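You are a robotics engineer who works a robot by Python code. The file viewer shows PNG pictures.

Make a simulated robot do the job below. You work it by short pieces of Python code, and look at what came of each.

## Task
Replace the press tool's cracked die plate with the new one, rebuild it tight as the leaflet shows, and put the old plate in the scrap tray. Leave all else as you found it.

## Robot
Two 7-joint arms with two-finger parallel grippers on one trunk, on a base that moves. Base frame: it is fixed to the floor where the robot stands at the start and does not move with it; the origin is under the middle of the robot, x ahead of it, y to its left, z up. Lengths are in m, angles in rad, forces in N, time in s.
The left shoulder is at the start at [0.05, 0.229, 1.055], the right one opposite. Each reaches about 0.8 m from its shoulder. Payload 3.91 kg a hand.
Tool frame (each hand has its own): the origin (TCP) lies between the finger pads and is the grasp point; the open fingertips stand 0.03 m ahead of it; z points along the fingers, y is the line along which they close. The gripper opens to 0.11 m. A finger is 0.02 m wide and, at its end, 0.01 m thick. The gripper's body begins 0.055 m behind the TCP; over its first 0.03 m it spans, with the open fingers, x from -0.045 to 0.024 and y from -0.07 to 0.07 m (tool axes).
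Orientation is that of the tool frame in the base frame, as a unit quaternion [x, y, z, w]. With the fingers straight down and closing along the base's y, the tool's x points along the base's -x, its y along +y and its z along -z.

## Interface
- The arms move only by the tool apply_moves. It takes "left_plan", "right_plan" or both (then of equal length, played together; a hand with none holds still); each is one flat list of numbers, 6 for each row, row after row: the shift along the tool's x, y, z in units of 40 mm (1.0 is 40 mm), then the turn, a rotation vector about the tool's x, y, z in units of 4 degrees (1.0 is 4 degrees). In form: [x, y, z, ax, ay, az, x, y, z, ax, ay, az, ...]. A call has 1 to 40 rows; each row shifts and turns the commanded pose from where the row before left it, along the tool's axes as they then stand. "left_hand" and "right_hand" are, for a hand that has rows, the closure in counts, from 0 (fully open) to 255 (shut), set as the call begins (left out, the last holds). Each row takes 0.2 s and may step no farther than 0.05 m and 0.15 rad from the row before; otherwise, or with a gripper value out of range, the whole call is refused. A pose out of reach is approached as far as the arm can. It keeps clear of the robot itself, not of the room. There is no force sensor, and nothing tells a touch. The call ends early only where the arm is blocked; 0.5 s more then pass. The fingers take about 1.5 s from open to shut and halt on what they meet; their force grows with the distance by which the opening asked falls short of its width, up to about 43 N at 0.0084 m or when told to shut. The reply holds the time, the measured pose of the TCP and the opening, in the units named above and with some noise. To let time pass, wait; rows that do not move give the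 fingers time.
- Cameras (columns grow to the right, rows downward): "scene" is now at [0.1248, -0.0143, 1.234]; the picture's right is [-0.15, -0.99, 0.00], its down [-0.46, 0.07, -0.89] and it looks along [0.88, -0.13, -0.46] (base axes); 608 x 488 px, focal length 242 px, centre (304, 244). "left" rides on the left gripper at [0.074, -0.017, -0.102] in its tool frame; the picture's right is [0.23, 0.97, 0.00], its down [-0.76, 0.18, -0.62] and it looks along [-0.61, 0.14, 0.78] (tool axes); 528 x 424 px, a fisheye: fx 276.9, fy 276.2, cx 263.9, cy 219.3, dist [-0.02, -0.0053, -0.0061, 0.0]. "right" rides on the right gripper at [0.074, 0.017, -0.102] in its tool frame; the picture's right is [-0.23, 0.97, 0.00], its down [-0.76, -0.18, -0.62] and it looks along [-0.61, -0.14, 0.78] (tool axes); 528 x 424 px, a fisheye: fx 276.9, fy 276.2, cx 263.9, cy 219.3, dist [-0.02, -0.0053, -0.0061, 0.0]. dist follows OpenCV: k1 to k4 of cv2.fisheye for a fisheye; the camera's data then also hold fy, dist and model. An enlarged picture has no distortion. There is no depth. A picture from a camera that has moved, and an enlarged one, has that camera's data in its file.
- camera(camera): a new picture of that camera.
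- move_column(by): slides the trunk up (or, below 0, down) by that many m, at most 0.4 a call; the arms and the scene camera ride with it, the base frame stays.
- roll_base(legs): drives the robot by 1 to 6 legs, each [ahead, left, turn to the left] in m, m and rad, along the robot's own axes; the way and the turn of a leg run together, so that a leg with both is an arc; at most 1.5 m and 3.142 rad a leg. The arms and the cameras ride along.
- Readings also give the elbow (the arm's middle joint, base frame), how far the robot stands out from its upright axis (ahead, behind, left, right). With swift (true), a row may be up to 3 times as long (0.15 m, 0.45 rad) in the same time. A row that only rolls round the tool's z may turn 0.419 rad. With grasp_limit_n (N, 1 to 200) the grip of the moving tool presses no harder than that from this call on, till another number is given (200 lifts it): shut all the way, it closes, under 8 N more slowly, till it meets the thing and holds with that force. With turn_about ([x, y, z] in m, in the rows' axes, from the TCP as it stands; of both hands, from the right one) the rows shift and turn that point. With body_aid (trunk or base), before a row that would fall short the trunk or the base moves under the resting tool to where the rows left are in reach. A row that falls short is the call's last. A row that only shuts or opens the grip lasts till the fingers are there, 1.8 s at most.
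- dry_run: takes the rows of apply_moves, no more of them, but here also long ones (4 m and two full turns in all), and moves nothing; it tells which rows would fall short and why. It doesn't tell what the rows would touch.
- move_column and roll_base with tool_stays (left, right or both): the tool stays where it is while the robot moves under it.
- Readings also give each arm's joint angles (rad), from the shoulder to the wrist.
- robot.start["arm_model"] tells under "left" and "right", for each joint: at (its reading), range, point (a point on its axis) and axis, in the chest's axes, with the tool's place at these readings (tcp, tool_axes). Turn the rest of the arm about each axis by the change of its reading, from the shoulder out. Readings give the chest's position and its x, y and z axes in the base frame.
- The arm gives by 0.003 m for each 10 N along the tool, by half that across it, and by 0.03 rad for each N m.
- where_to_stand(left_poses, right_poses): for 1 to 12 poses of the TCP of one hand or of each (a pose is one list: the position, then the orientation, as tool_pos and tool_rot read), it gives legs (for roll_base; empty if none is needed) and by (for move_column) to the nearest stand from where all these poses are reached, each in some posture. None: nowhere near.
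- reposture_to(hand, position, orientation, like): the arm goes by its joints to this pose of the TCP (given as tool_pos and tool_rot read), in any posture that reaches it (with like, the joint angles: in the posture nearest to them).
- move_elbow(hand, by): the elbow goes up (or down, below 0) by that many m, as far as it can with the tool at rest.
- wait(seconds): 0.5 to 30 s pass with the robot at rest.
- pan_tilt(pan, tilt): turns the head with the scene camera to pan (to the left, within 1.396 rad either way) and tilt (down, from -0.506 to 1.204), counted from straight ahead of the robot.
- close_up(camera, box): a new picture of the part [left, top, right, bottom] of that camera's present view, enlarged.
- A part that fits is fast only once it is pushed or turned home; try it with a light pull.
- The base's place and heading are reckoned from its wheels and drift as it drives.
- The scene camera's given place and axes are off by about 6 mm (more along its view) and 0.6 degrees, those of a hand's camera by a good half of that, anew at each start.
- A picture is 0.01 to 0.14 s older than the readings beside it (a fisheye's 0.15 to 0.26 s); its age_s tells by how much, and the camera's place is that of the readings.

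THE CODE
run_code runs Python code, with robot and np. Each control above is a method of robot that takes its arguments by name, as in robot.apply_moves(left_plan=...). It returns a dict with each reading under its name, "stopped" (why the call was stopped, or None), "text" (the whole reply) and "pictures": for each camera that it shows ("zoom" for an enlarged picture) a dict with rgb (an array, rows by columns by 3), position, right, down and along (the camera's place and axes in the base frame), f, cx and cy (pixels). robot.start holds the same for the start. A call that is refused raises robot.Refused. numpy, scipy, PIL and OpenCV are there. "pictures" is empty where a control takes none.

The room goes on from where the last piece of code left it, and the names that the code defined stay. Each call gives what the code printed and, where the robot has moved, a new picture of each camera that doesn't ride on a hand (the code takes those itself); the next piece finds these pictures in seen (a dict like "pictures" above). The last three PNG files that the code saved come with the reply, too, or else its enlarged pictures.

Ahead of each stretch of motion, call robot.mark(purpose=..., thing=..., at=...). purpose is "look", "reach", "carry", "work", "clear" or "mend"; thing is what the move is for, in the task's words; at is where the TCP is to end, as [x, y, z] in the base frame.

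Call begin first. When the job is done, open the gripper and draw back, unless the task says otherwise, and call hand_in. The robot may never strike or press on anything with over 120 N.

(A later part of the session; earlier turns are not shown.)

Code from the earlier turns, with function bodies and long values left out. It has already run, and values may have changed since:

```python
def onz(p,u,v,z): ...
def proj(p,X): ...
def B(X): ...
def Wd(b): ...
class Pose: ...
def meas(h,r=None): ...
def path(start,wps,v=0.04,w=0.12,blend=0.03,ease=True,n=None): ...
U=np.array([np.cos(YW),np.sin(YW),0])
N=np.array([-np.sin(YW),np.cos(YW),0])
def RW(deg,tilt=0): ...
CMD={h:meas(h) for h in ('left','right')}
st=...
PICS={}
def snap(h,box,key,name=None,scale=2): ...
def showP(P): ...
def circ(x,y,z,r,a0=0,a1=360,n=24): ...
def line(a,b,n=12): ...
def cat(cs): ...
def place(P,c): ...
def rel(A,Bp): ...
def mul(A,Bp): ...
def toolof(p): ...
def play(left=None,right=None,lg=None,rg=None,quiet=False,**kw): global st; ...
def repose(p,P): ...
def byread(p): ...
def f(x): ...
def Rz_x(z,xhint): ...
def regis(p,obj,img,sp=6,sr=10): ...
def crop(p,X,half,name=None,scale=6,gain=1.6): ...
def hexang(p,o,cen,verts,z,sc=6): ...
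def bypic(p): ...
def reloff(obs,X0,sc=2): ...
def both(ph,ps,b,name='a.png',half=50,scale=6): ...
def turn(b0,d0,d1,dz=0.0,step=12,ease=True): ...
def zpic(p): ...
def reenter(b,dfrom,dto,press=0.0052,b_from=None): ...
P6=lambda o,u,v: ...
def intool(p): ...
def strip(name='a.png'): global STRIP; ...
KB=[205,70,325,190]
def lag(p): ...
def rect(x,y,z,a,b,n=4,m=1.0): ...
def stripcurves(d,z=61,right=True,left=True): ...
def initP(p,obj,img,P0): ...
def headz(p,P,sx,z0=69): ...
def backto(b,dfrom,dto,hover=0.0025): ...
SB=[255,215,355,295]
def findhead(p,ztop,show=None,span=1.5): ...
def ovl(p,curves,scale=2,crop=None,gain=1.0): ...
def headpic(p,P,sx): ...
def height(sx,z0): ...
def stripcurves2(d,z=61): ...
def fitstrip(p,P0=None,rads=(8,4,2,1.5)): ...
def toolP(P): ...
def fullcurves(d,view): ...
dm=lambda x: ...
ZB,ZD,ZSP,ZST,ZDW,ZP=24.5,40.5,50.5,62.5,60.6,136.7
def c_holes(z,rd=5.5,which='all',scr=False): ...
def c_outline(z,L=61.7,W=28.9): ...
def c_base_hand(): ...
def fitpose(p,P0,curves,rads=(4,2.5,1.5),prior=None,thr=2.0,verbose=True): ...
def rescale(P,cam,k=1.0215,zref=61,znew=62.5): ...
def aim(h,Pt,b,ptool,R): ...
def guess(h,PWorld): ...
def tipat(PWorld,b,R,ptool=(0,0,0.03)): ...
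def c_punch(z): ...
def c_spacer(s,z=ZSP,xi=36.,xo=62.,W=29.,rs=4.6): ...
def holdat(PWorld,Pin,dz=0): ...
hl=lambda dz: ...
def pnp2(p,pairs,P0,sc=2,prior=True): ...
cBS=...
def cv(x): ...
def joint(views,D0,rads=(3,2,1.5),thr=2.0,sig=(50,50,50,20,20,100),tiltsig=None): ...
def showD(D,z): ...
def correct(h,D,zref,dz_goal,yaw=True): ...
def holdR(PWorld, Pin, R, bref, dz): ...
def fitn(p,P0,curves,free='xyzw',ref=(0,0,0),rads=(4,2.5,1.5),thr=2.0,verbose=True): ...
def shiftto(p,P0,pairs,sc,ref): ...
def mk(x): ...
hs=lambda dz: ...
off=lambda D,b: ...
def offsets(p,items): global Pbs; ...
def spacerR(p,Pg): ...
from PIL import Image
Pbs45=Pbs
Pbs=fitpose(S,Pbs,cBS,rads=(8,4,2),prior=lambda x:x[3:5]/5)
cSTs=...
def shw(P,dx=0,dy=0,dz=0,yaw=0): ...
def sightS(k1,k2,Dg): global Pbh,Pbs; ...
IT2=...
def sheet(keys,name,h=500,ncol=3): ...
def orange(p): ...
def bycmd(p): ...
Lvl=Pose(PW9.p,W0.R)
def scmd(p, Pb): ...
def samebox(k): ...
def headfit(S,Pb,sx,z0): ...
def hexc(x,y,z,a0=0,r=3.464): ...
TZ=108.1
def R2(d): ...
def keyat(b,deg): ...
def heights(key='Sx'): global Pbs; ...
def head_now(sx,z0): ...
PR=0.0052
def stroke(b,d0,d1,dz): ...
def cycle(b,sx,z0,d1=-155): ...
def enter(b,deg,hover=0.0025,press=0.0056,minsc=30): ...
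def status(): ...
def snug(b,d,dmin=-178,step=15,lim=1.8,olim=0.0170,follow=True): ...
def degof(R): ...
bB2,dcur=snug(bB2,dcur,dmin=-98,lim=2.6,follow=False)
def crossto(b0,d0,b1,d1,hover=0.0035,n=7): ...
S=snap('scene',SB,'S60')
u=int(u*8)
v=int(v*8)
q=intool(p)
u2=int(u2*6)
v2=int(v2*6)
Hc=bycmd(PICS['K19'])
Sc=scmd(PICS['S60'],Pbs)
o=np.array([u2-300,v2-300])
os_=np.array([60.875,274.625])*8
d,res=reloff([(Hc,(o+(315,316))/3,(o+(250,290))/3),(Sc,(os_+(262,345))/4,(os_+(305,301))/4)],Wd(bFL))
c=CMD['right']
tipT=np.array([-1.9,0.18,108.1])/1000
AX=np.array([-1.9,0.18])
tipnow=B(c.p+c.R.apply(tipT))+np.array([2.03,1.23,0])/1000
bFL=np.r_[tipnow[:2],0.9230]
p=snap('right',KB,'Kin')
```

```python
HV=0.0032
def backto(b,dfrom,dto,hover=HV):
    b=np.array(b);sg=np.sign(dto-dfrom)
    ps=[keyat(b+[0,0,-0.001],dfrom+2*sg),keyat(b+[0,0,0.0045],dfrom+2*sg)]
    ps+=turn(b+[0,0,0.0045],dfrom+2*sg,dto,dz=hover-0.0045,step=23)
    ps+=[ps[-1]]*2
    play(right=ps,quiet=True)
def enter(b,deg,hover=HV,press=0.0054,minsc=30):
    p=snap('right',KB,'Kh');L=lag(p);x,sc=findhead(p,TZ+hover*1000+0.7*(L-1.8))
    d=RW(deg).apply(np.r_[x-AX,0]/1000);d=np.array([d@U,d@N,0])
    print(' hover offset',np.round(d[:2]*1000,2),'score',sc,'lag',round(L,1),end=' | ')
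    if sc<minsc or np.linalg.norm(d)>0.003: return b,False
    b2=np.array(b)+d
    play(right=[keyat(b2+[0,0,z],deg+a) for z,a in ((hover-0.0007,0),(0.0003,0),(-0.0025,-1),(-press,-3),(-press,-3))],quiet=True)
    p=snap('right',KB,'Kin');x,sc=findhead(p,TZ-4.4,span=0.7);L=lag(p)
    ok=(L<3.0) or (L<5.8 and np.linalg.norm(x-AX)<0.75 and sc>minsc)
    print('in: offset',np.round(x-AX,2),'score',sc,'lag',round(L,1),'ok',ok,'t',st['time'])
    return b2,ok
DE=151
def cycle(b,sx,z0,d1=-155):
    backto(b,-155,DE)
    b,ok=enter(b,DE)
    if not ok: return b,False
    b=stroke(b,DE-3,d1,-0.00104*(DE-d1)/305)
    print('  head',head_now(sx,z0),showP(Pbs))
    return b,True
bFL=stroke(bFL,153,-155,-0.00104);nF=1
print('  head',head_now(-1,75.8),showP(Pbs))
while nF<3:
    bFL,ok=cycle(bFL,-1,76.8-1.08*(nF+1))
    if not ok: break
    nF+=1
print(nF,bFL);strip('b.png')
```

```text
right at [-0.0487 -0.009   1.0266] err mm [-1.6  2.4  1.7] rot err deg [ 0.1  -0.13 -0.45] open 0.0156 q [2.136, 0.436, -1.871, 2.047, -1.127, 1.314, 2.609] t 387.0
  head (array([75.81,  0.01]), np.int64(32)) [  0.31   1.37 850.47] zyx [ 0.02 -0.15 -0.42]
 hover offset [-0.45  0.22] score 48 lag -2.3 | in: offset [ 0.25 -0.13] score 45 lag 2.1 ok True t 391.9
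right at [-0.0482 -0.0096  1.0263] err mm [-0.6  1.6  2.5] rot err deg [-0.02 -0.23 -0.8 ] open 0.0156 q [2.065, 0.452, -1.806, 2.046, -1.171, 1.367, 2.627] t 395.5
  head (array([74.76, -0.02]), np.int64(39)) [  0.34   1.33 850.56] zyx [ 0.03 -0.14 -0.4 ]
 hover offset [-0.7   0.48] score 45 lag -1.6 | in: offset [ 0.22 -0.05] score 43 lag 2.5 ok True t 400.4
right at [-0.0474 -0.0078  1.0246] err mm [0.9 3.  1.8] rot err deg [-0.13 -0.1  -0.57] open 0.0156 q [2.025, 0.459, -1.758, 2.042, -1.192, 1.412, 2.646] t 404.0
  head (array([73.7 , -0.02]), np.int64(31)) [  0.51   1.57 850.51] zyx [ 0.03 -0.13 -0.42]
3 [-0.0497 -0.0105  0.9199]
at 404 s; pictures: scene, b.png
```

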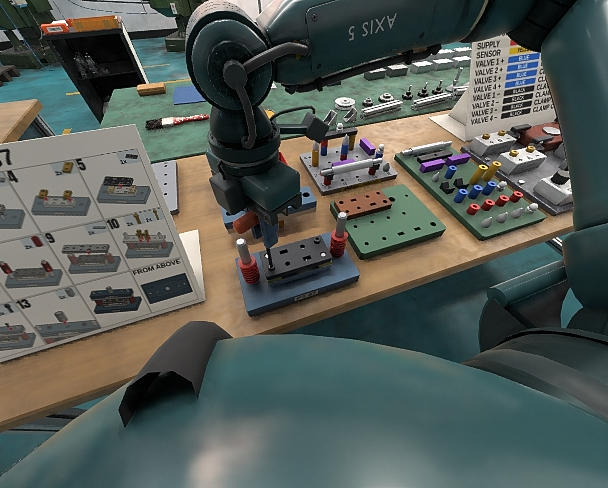

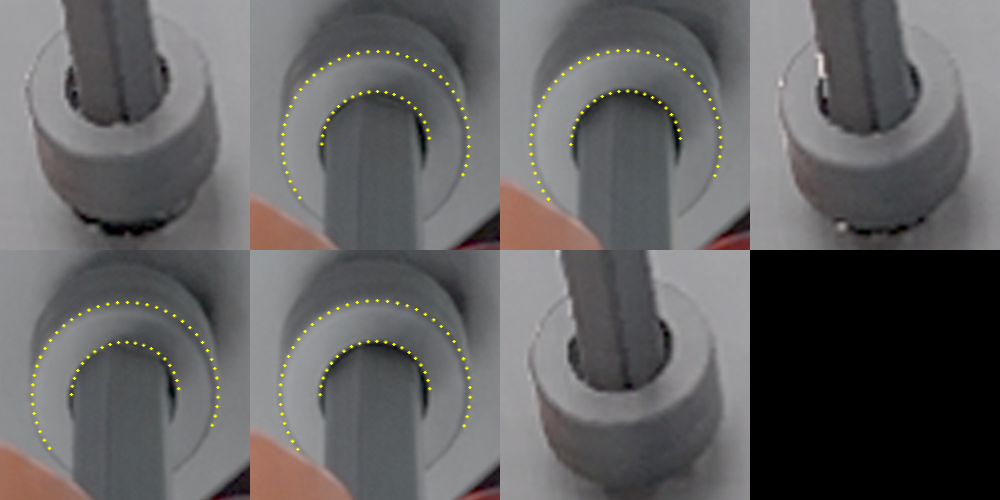

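```python
HV=0.0048
def backto(b,dfrom,dto,hover=HV):
    b=np.array(b);sg=np.sign(dto-dfrom)
    ps=[keyat(b+[0,0,0.0],dfrom+2*sg),keyat(b+[0,0,0.006],dfrom+2*sg)]
    ps+=turn(b+[0,0,0.006],dfrom+2*sg,dto,dz=hover-0.006,step=23)
    ps+=[ps[-1]]*2
    play(right=ps,quiet=True)
def enter(b,deg,hover=HV,press=0.0054,minsc=30):
    p=snap('right',KB,'Kh');L=lag(p);x,sc=findhead(p,TZ+hover*1000+(L-1.8))
    d=RW(deg).apply(np.r_[x-AX,0]/1000);d=np.array([d@U,d@N,0])
    print(' hover offset',np.round(d[:2]*1000,2),'score',sc,'lag',round(L,1),end=' | ')
    if sc<minsc or np.linalg.norm(d)>0.003: return b,False
    b2=np.array(b)+d
    play(right=[keyat(b2+[0,0,z],deg+a) for z,a in ((hover-0.0012,0),(0.0005,0),(-0.0025,-1),(-press,-3),(-press,-3))],quiet=True)
    p=snap('right',KB,'Kin');x,sc=findhead(p,TZ-4.4,span=0.7);L=lag(p)
    ok=(L<3.0) or (L<5.8 and np.linalg.norm(x-AX)<0.75 and sc>minsc)
    print('in: offset',np.round(x-AX,2),'score',sc,'lag',round(L,1),'ok',ok,'t',st['time'])
    return b2,ok
while nF<6:
    bFL,ok=cycle(bFL,-1,max(76.8-1.06*(nF+1),70.5))
    if not ok: break
    nF+=1
print(nF,bFL);strip('b.png')
```

```text
hover offset [ 0.03 -0.27] score 44 lag -2.4 | in: offset [0.24 0.01] score 44 lag 2.2 ok True t 409.2
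right at [-0.049  -0.0097  1.0227] err mm [-0.7  1.3  1. ] rot err deg [ 0.1  -0.13 -0.45] open 0.0156 q [1.894, 0.473, -1.649, 2.054, -1.283, 1.499, 2.691] t 412.8
  head (array([72.54, -0.01]), np.int64(34)) [  0.45   1.55 850.39] zyx [ 0.02 -0.15 -0.42]
 hover offset [0.4  0.14] score 47 lag -3.8 | in: offset [ 0.22 -0.07] score 44 lag 2.7 ok True t 417.7
right at [-0.0486 -0.0086  1.0228] err mm [-0.8  2.3  2.1] rot err deg [-0.1   0.13 -0.33] open 0.0156 q [1.923, 0.469, -1.688, 2.054, -1.269, 1.468, 2.688] t 421.4
  head (array([71.44,  0.01]), np.int64(37)) [  0.4    1.5  850.49] zyx [ 0.02 -0.14 -0.42]
 hover offset [ 0.04 -0.28] score 40 lag -4.1 | in: offset [ 0.19 -0.07] score 46 lag 2.7 ok True t 426.6
right at [-0.0488 -0.0098  1.0213] err mm [-1.   1.4  1.7] rot err deg [ 0.11 -0.01 -0.57] open 0.0156 q [1.972, 0.466, -1.712, 2.049, -1.232, 1.449, 2.67] t 430.2
  head (array([70.64,  0.03]), np.int64(41)) [  0.3    1.56 850.45] zyx [ 0.03 -0.14 -0.42]
6 [-0.0493 -0.0109  0.9167]
at 430 s; pictures: scene, b.png
```

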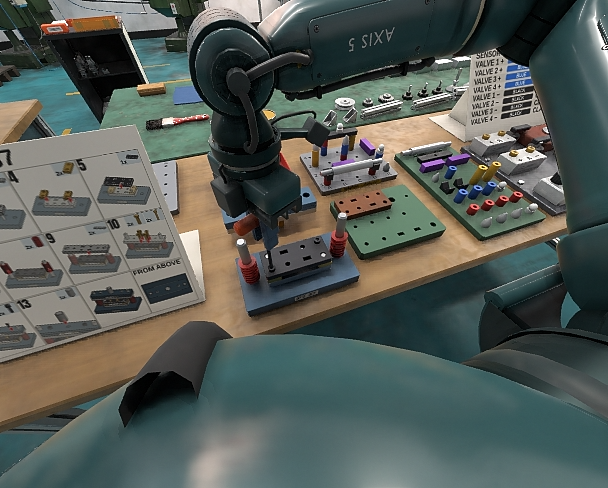

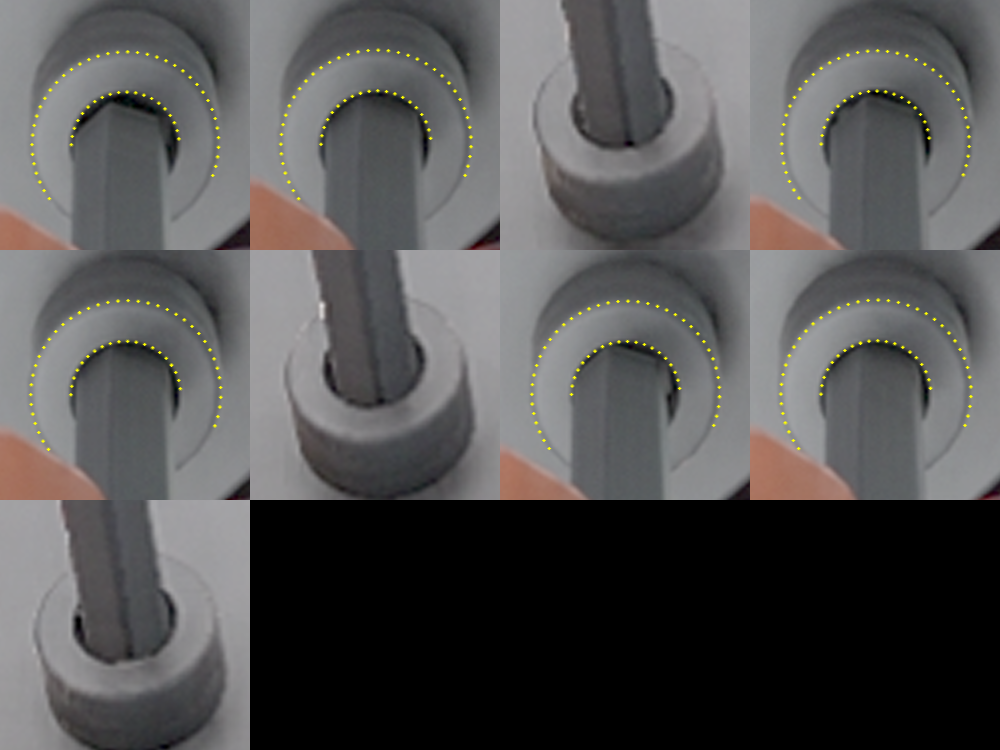

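```python
bFL[2]+=0.0006
backto(bFL,-155,31,hover=0.0052)
bFL,ok=enter(bFL,31,hover=0.0052)
if ok:
    bFL=stroke(bFL,28,-50,-0.0001);print(status())
    bFL,dcur=snug(bFL,-50,dmin=-95,lim=2.4,follow=False)
    print('  head',head_now(-1,70.5),showP(Pbs),status())
strip('b.png')
```

```text
hover offset [-0.25 -0.55] score 46 lag -5.2 | in: offset [ 0.19 -0.34] score 47 lag 1.2 ok True t 434.5
right at [-0.0482 -0.0109  1.0207] err mm [0.7 1.2 0.6] rot err deg [-0.09  0.4  -1.13] open 0.0156 q [1.798, 0.475, -1.538, 2.058, -1.333, 1.593, 0.876] t 435.9
(array([-0.09,  0.4 , -1.13]), 0.0156)
-65 [-0.13  0.34 -0.96] 0.0156 [0.2 0.9 0.5] 436.7
-80 [-0.11  0.61 -1.44] 0.0153 [0.1 0.5 0.5] 437.3
-95 [ 0.13  0.82 -1.51] 0.0153 [-1.3  2.4  2. ] 437.8
  head (array([70.49,  0.04]), np.int64(41)) [  0.3    1.52 850.4 ] zyx [ 0.02 -0.14 -0.43] (array([ 0.13,  0.82, -1.51]), 0.0153)
at 438 s; pictures: scene, b.png
```

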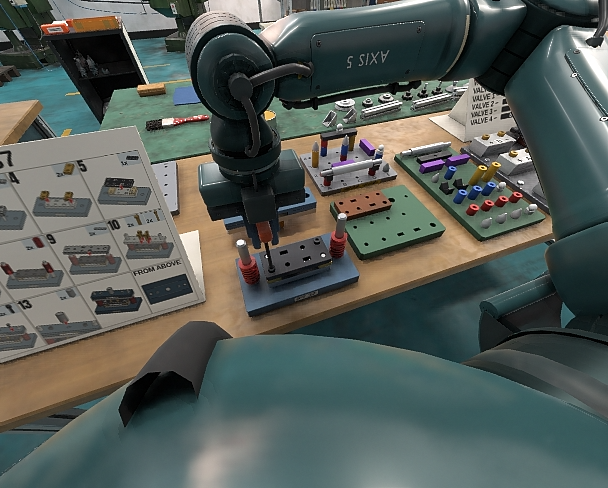

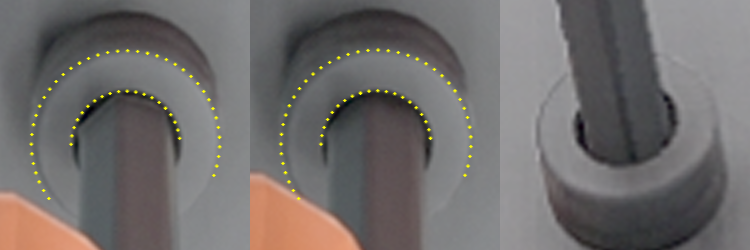

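```python
bFL,dcur=snug(bFL,dcur,dmin=-115,step=20,lim=2.4,follow=False)
print('  head',head_now(-1,70.5),showP(Pbs),status());STRIP=[]
hole=np.array([0.3270,0.1128,0.8700])
def keyv(b,deg): R=RW(deg);return Pose(Wd(b)-R.apply(tipT),R)
goal=keyv(hole+[0,0,0.008],-90)
robot.mark(purpose='carry',thing='hex key back to its rack hole',at=[float(x) for x in keyv(hole-[0,0,0.02],-90).p])
ps=[keyat(bFL+[0,0,-0.004],dcur+4),keyat(bFL+[0,0,0.004],dcur+4),keyat(bFL+[0,0,0.016],dcur+4)]
ps+=path(ps[-1],[keyv([-0.02,0.01,0.985],-105),keyv([0.07,0.04,1.005],-97),keyv([0.26,0.10,0.985],-90),keyv(hole+[0,0,0.06],-90),goal],v=0.04,blend=0.03)
play(right=ps+[ps[-1]]*3)
p=snap('right',KB,'K20');S=snap('scene',[385,170,435,210],'S61','a.png',2)
q=intool(p);u2,v2=proj(q,tipT);u2=int(u2*6);v2=int(v2*6)
Image.fromarray(ovl(q,[cat(hexc(*(tipT*1000)))],6,[u2-400,v2-400,u2+400,v2+400],2)).save('b.png')
```

```text
-115 [ 0.17  0.28 -2.45] 0.0173 [-1.2  2.8  1.7] 438.5
  head (array([70.53,  0.04]), np.int64(40)) [  0.36   1.36 850.5 ] zyx [ 0.02 -0.14 -0.42] (array([ 0.17,  0.28, -2.45]), 0.0173)
NOTE ['stopped in row 7 (right hand): the arm was blocked; the commanded pose is now the measured one'] stopped in row 7 (right hand): the arm was blocked; the commanded pose is now the measured one
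right at [-0.0168  0.0154  1.0626] err mm [-343.6  -99.3   76.5] rot err deg [ 0.72 -1.18 13.66] open 0.0151 q [1.906, 0.574, -1.541, 1.983, -1.211, 1.637, 1.672] t 441.1
at 441 s; pictures: scene, a.png, b.png
```

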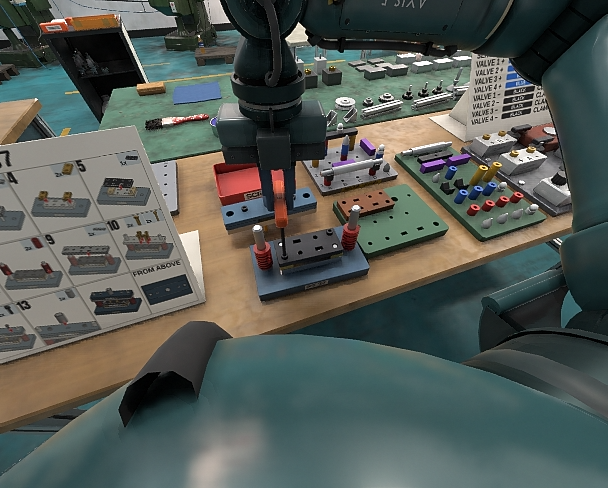

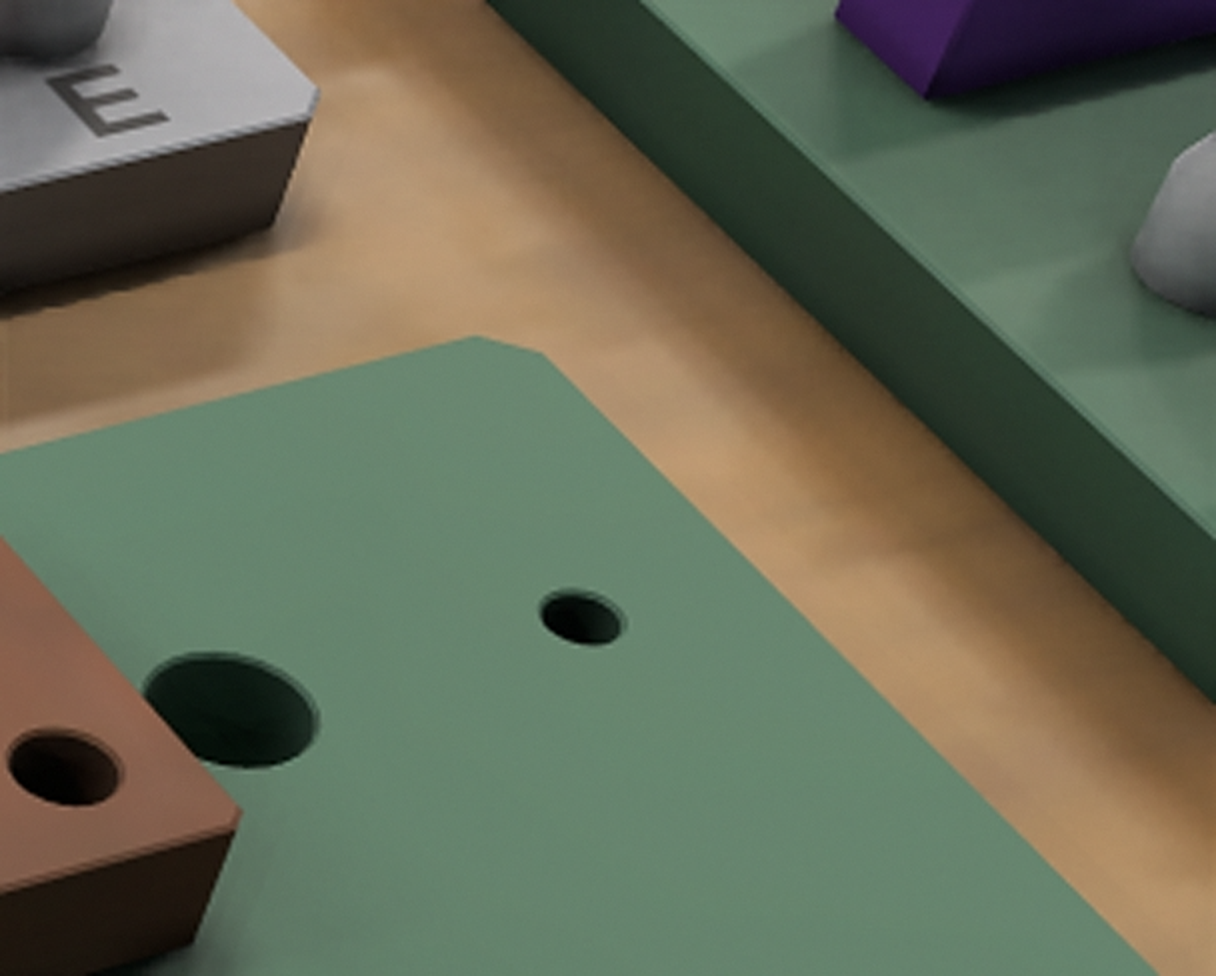

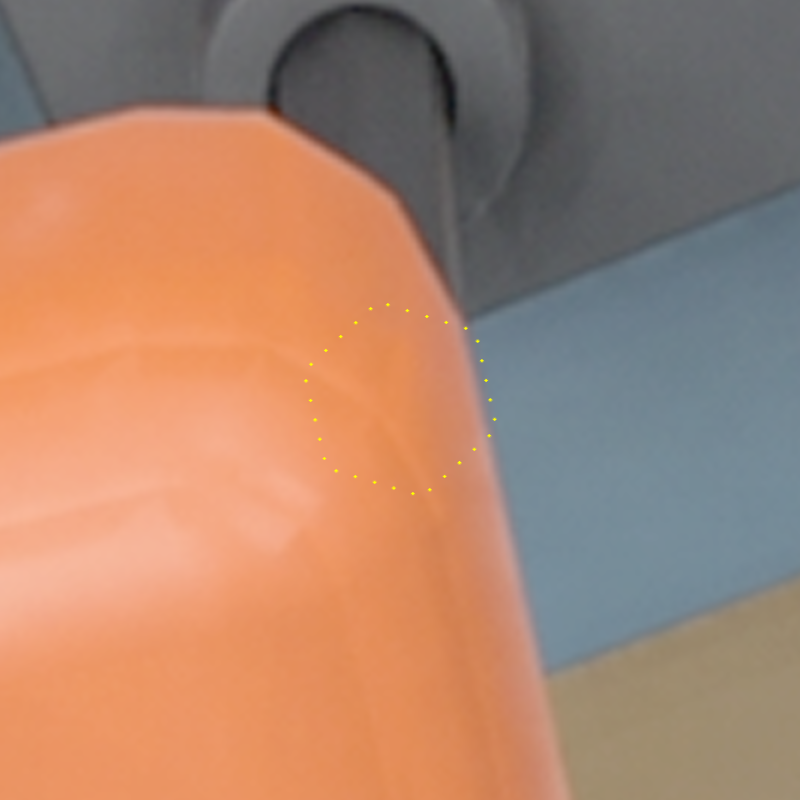

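```python
print(st['text'])
CMD['right']=meas('right');print(B(CMD['right'].p),degof(CMD['right'].R),np.degrees((RW(degof(CMD['right'].R)).inv()*CMD['right'].R).as_rotvec()))
S=snap('scene',[205,150,455,330],'S62','a.png',2)
S=snap('scene',[240,205,380,317],'S63','b.png',2)
p=snap('right',[130,0,420,290],'K21','c.png',2)
```

```text
time: 441.1
left_tool_pos: [0.6007, -0.5393, 1.1197]
left_tool_rot: [0.947, -0.309, 0.082, 0.027]
left_opening: 0.0778
left_joint angles: [1.983, 1.157, -1.377, 2.182, -1.007, 1.768, -0.424]
left_elbow: [0.2954, -0.4876, 1.1937]
right_tool_pos: [0.8846, -0.6807, 1.0626]
right_tool_rot: [0.94, 0.342, -0.012, -0.001]
right_opening: 0.0151
right_joint angles: [1.906, 0.574, -1.541, 1.983, -1.211, 1.637, 1.672]
right_elbow: [1.0894, -0.9002, 1.2203]
right joints allow a turn about the tool's z of: [1.396, -4.712]
trunk travel left (down, up): [-0.354, 0.149]
robot x, y, heading: [0.6013, -0.927, 0.946]
stands out: [0.463, 0.295, 0.569, 0.438]
chest position: [0.6018, -0.9267, 1.1336]
chest axes: [[0.5864, 0.81, -0.0021], [-0.81, 0.5864, 0.0001], [0.0013, 0.0016, 1.0]]
head pan, tilt: [-0.349, 0.901]
stopped in row 7 (right hand): the arm was blocked; the commanded pose is now the measured one
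[-0.0168  0.0154  1.0626] -103.65789640933535 [ 0.5777 -1.2526  0.0063]
at 441 s; pictures: a.png, b.png, c.png
```

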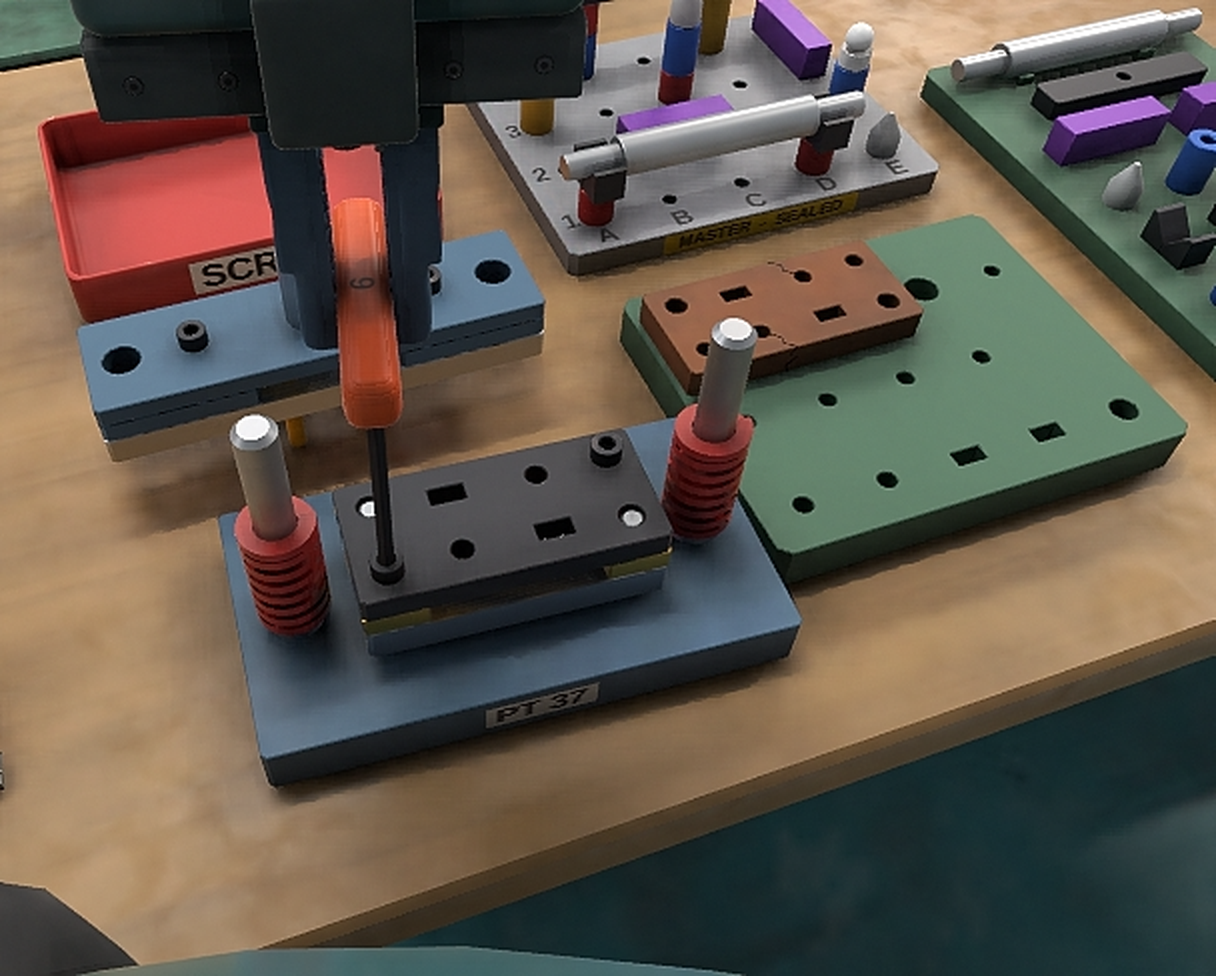

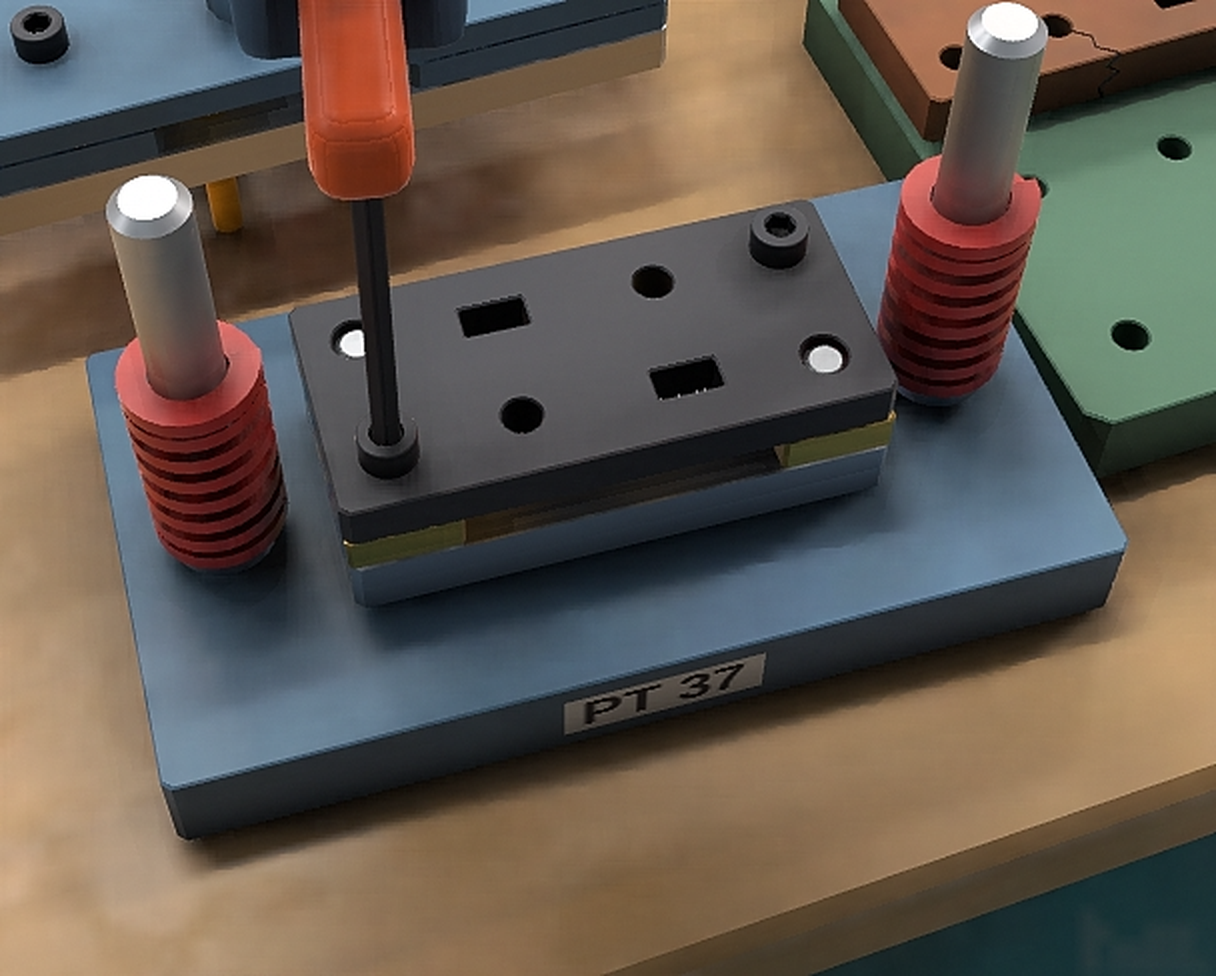

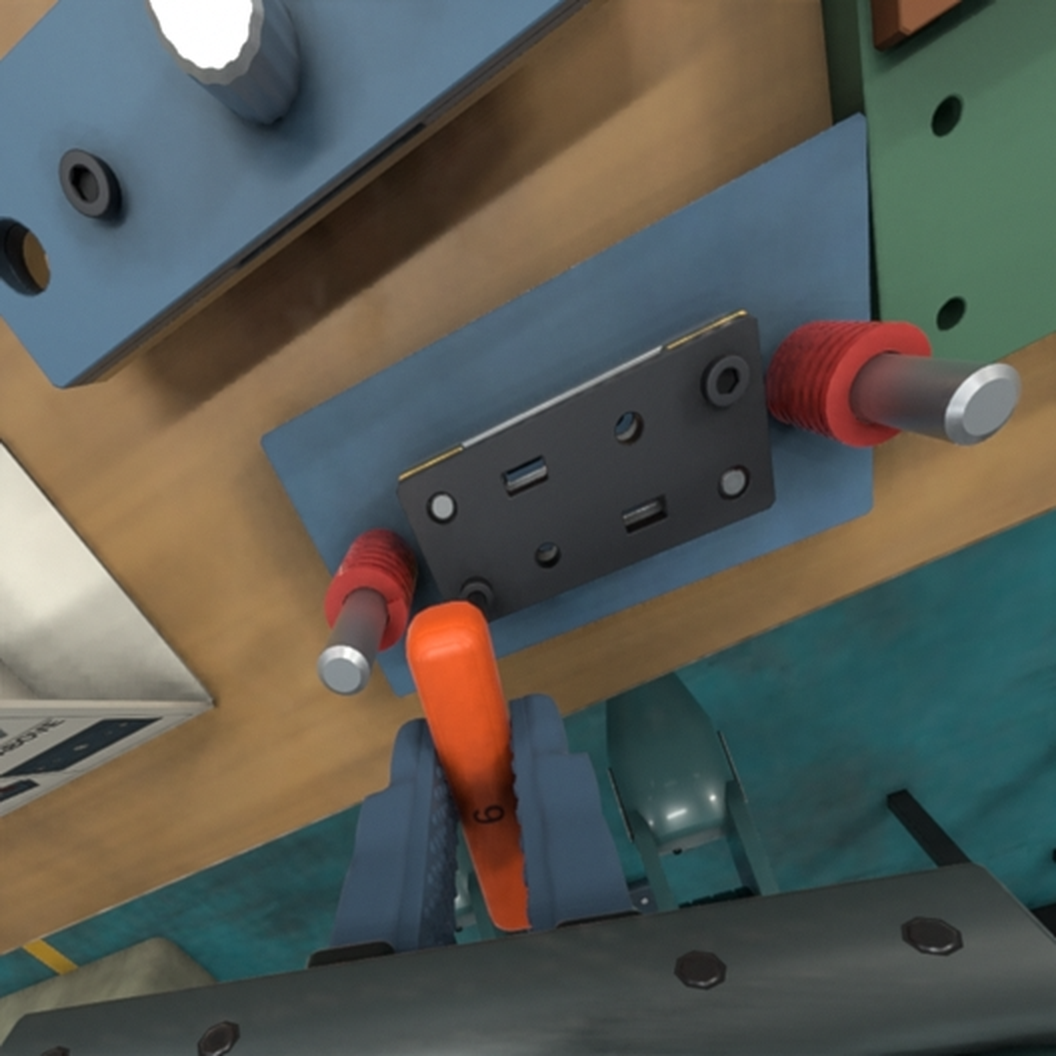

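```python
S=PICS['S63']
pairs=[((-86.1,0,ZP),(148,198)),((86.1,0,ZP),(1008,24)),((-19,-14,ZST),(521,414)),((19,14,ZST),(652,281)),((49,-16,ZST),(824,354)),((-18,14,ZST),(493,316)),((18,-14,ZST),(686,377))]
Pn,e=pnp2(S,pairs,Pbs,prior=False);print(e)
cAllS=cBS+[cSTs[1],cSTs[2],cSTs[3],circ(19,14,ZST,4.6,n=16),rect(18,-14,ZST,7.5,4.1),line((-58,-28.9,ZST),(58,-28.9,ZST),24)]
Pn=fitpose(S,Pn,cAllS,rads=(4,2.5,1.5))
Dm=rel(Pbs45,Pn);print('press moved',np.round(Dm.p*1000,1),np.round(np.degrees(Dm.R.as_euler('zyx')),2))
for b in [(-110,-60,0),(110,-60,0),(110,60,0),(-110,60,0)]: print(b,off(Dm,b))
print(headfit(S,Pn,1,70.5),headfit(S,Pn,-1,70.5))
Image.fromarray(ovl(S,[place(Pn,cat(cAllS))])).save('b.png')
# rack: key hole before and now
print('rack key hole before',B(onz(scmd(PICS['S54'],Pbs45),424/2,901/2,0.8687)),'now',B(onz(scmd(PICS['S61'],Pbs45),583/2,617/2,0.8687)))
print('big hole before',B(onz(scmd(PICS['S54'],Pbs45),226/2,949/2,0.8687)),'now',B(onz(scmd(PICS['S61'],Pbs45),232/2,710/2,0.8687)))
q=intool(PICS['K21'])
pairs=[((-86.1,0,ZP),(344,672)),((86.1,0,ZP),(987,404)),((-19,-14,ZST),(546,554)),((19,14,ZST),(628,427)),((49,-16,ZST),(733,481)),((-18,14,ZST),(525,474)),((18,-14,ZST),(644,514)),((-49,16,ZST),(441,506))]
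Ph,e=pnp2(q,pairs,guess('right',mul(Lvl,Dm)),prior=False);print(e)
cAllH=c_holes(ZST)+[circ(-86.1,0,ZP,5.5),circ(86.1,0,ZP,5.5),line((-106,59.9,ZB),(106,59.9,ZB),30),line((-110,25,ZB),(-110,56,ZB),8),line((-50,-59.9,ZB),(106,-59.9,ZB),20)]
Ph=fitpose(q,Ph,cAllH);Pcm=mul(CMD['right'],Ph);print('press by hand camera',showP(Pcm))
print('FL head in tool',np.round((Ph.p+Ph.R.apply([-0.049,-0.016,0.0705]))*1000,1),'screw axis in tool',np.round(Ph.R.apply([0,0,-1]),4))
Image.fromarray(ovl(q,[place(Ph,cat(cAllH))])).save('c.png')
```

```text
0.8
edges 197 of 201 median px 0.18
press moved [30.2 17.   0.2] [-3.87  0.    0.01]
(-110, -60, 0) [26.41 24.59  0.19]
(110, -60, 0) [25.91  9.73  0.18]
(110, 60, 0) [34.01  9.46  0.19]
(-110, 60, 0) [34.51 24.31  0.21]
(array([70.48,  0.15]), np.int64(42)) (array([70.36,  0.11]), np.int64(41))
rack key hole before [0.3298 0.1101 0.8687] now [0.3376 0.112  0.8687]
big hole before [0.288  0.111  0.8687] now [0.2956 0.1118 0.8687]
1.4
edges 177 of 194 median px 0.25
press by hand camera [ 28.88  21.71 846.54] zyx [-4.11  0.03 -0.32]
FL head in tool [ -3.4  -1.3 145.6] screw axis in tool [0.0163 0.0108 0.9998]
at 441 s; pictures: b.png, c.png
```

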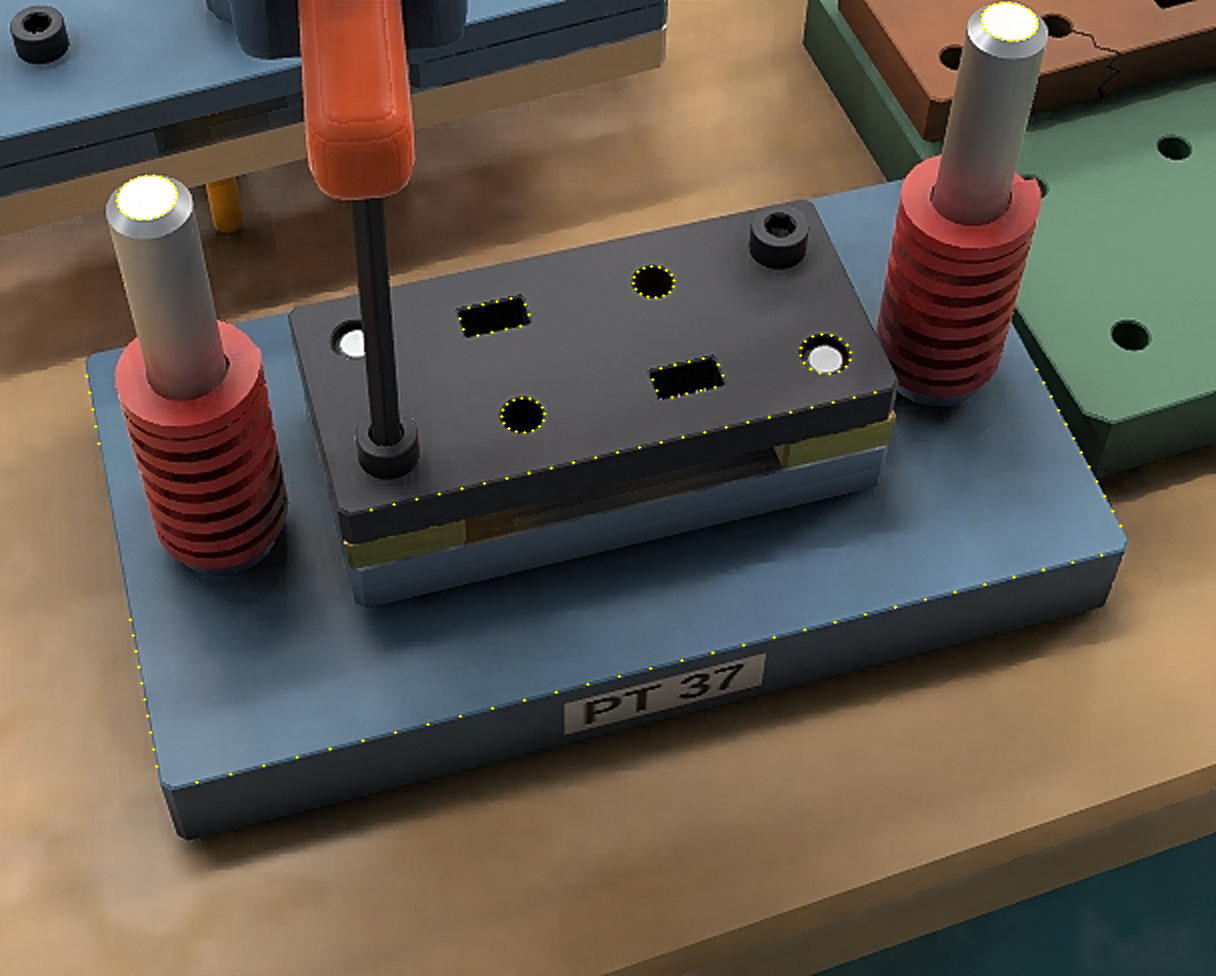

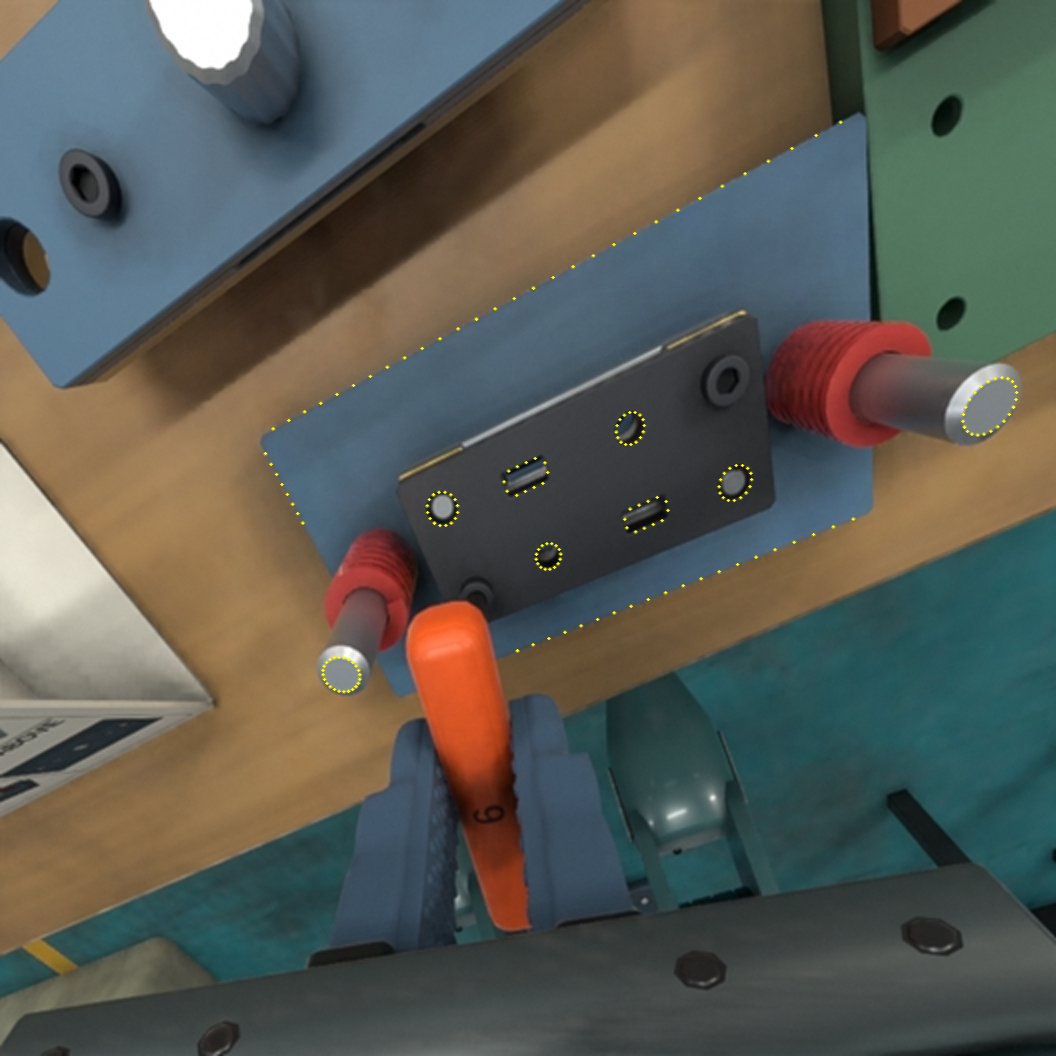

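```python
c=CMD['right'];c_block=c
robot.mark(purpose='mend',thing='hex key stuck in the front-left screw',at=[float(x) for x in c.up(0.010).p])
play(right=[shw(c,0,0,1.5,-1.5),shw(c,0,0,3.5,1.0),shw(c,0,0,6,-1.0),shw(c,0,0,8.5,0),shw(c,0,0,10,0),shw(c,0,0,10,0)])
S=snap('scene',[255,205,325,285],'S64','a.png',2)
p=snap('right',[130,0,420,290],'K22','c.png',2)
```

```text
right at [-0.017   0.0159  1.063 ] err mm [-0.2  0.5 -9.6] rot err deg [ 0.08 -0.22  0.11] open 0.0151 q [1.906, 0.572, -1.539, 1.979, -1.206, 1.641, 1.674] t 442.6
at 443 s; pictures: scene, a.png, c.png
```

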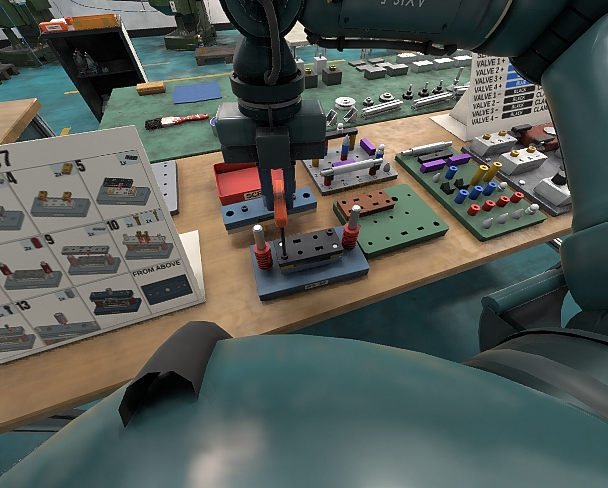

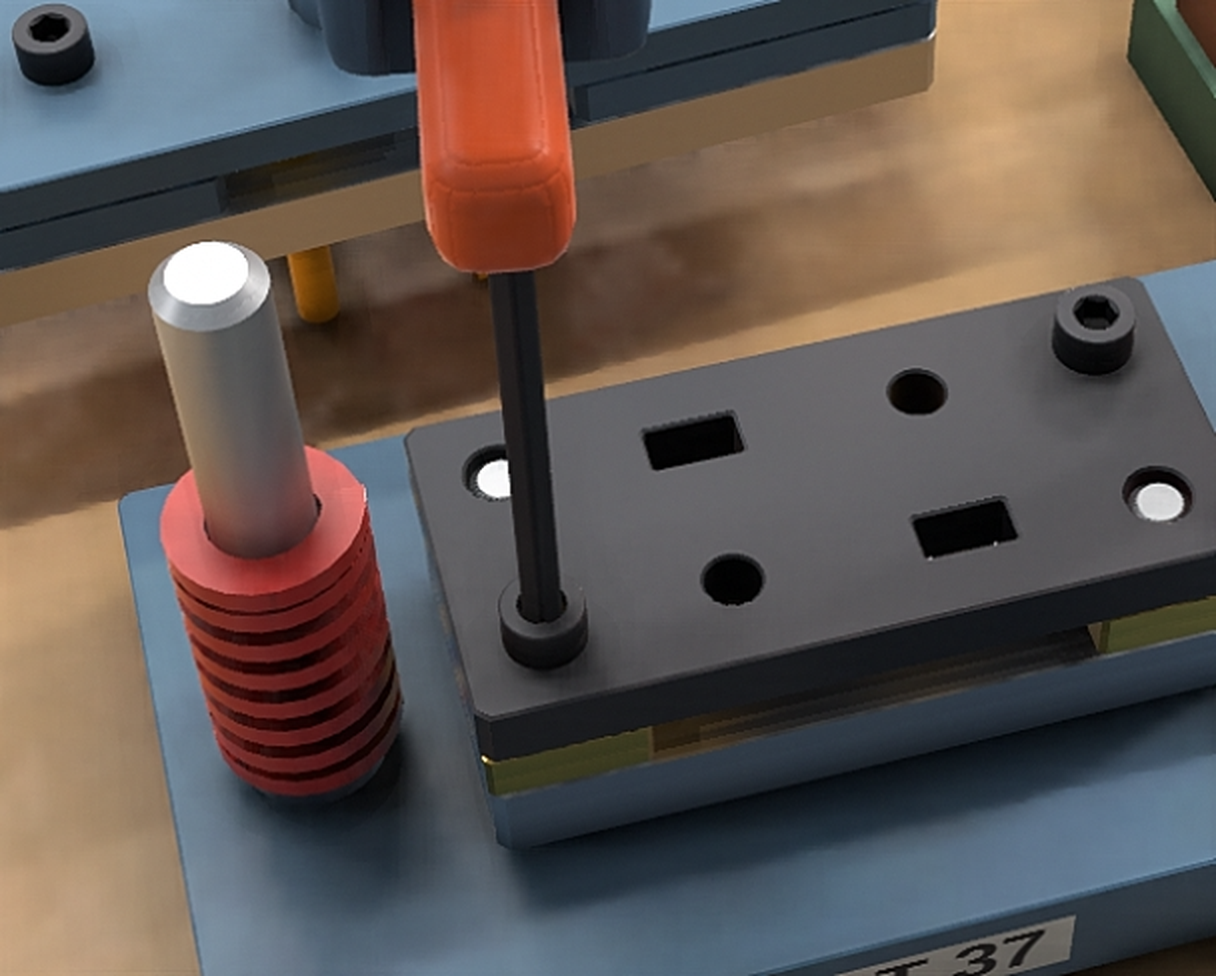

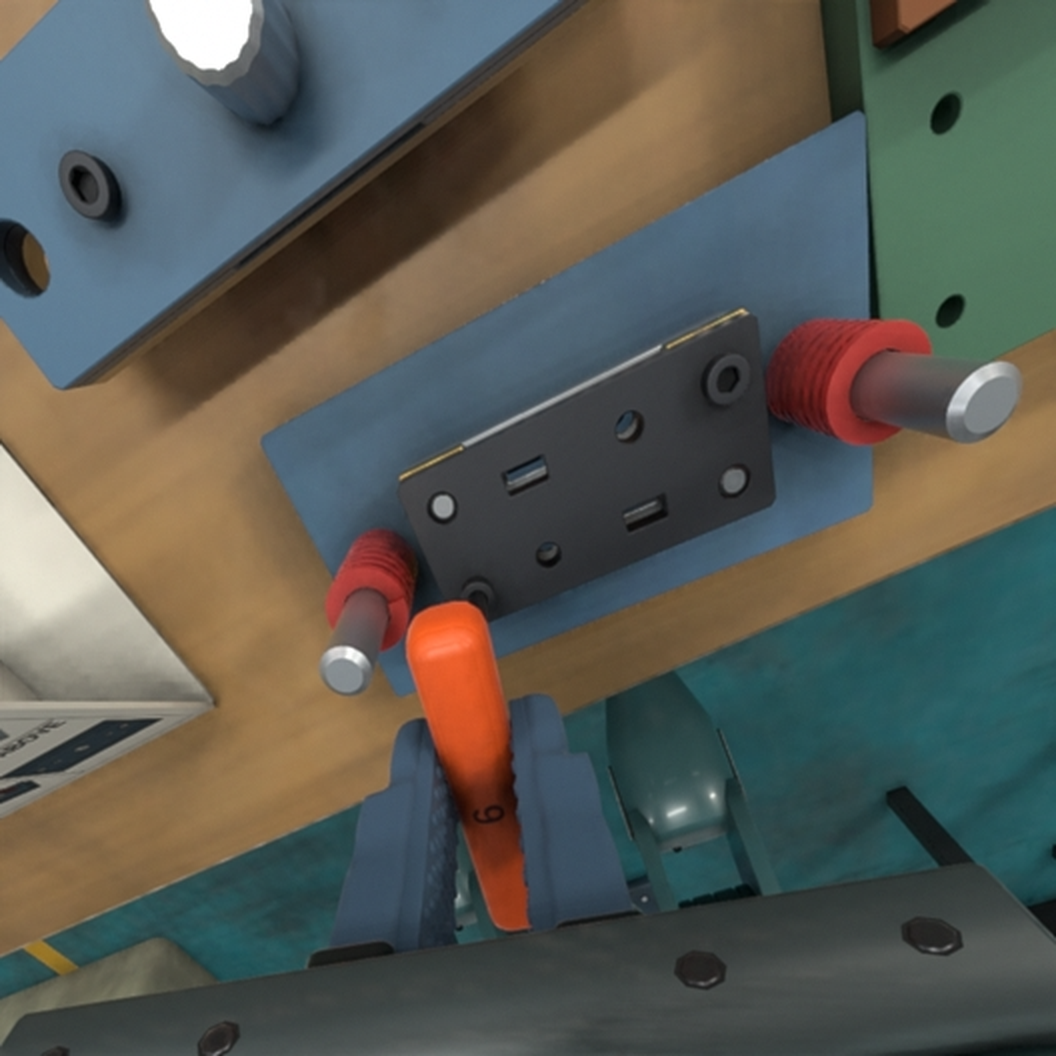

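```python
S=snap('scene',[270,243,300,267],'S65');Image.fromarray(ovl(S,[],2,gain=2.2)).save('a.png')
p=snap('right',[235,140,295,200],'K23');Image.fromarray(ovl(p,[],2,gain=2.2)).save('b.png')
print(st['text'])
Image.fromarray(np.hstack([ovl(PICS['Kin'],[],2,[300,300,900,900],2),ovl(PICS['K20'],[],2,[300,200,900,800],2)])).save('c.png')
```

```text
time: 442.6
left_tool_pos: [0.6024, -0.5389, 1.1194]
left_tool_rot: [0.947, -0.309, 0.082, 0.027]
left_opening: 0.0778
left_joint angles: [1.984, 1.157, -1.375, 2.18, -1.005, 1.768, -0.424]
left_elbow: [0.2962, -0.4864, 1.193]
right_tool_pos: [0.8847, -0.6802, 1.063]
right_tool_rot: [0.94, 0.341, -0.014, -0.001]
right_opening: 0.0151
right_joint angles: [1.906, 0.572, -1.539, 1.979, -1.206, 1.641, 1.674]
right_elbow: [1.087, -0.9032, 1.2227]
right joints allow a turn about the tool's z of: [1.396, -4.712]
trunk travel left (down, up): [-0.354, 0.149]
robot x, y, heading: [0.6013, -0.927, 0.946]
stands out: [0.463, 0.295, 0.569, 0.438]
chest position: [0.6025, -0.9262, 1.1347]
chest axes: [[0.5864, 0.81, -0.0031], [-0.81, 0.5864, 0.0002], [0.002, 0.0024, 1.0]]
head pan, tilt: [-0.349, 0.901]
at 443 s; pictures: a.png, b.png, c.png
```

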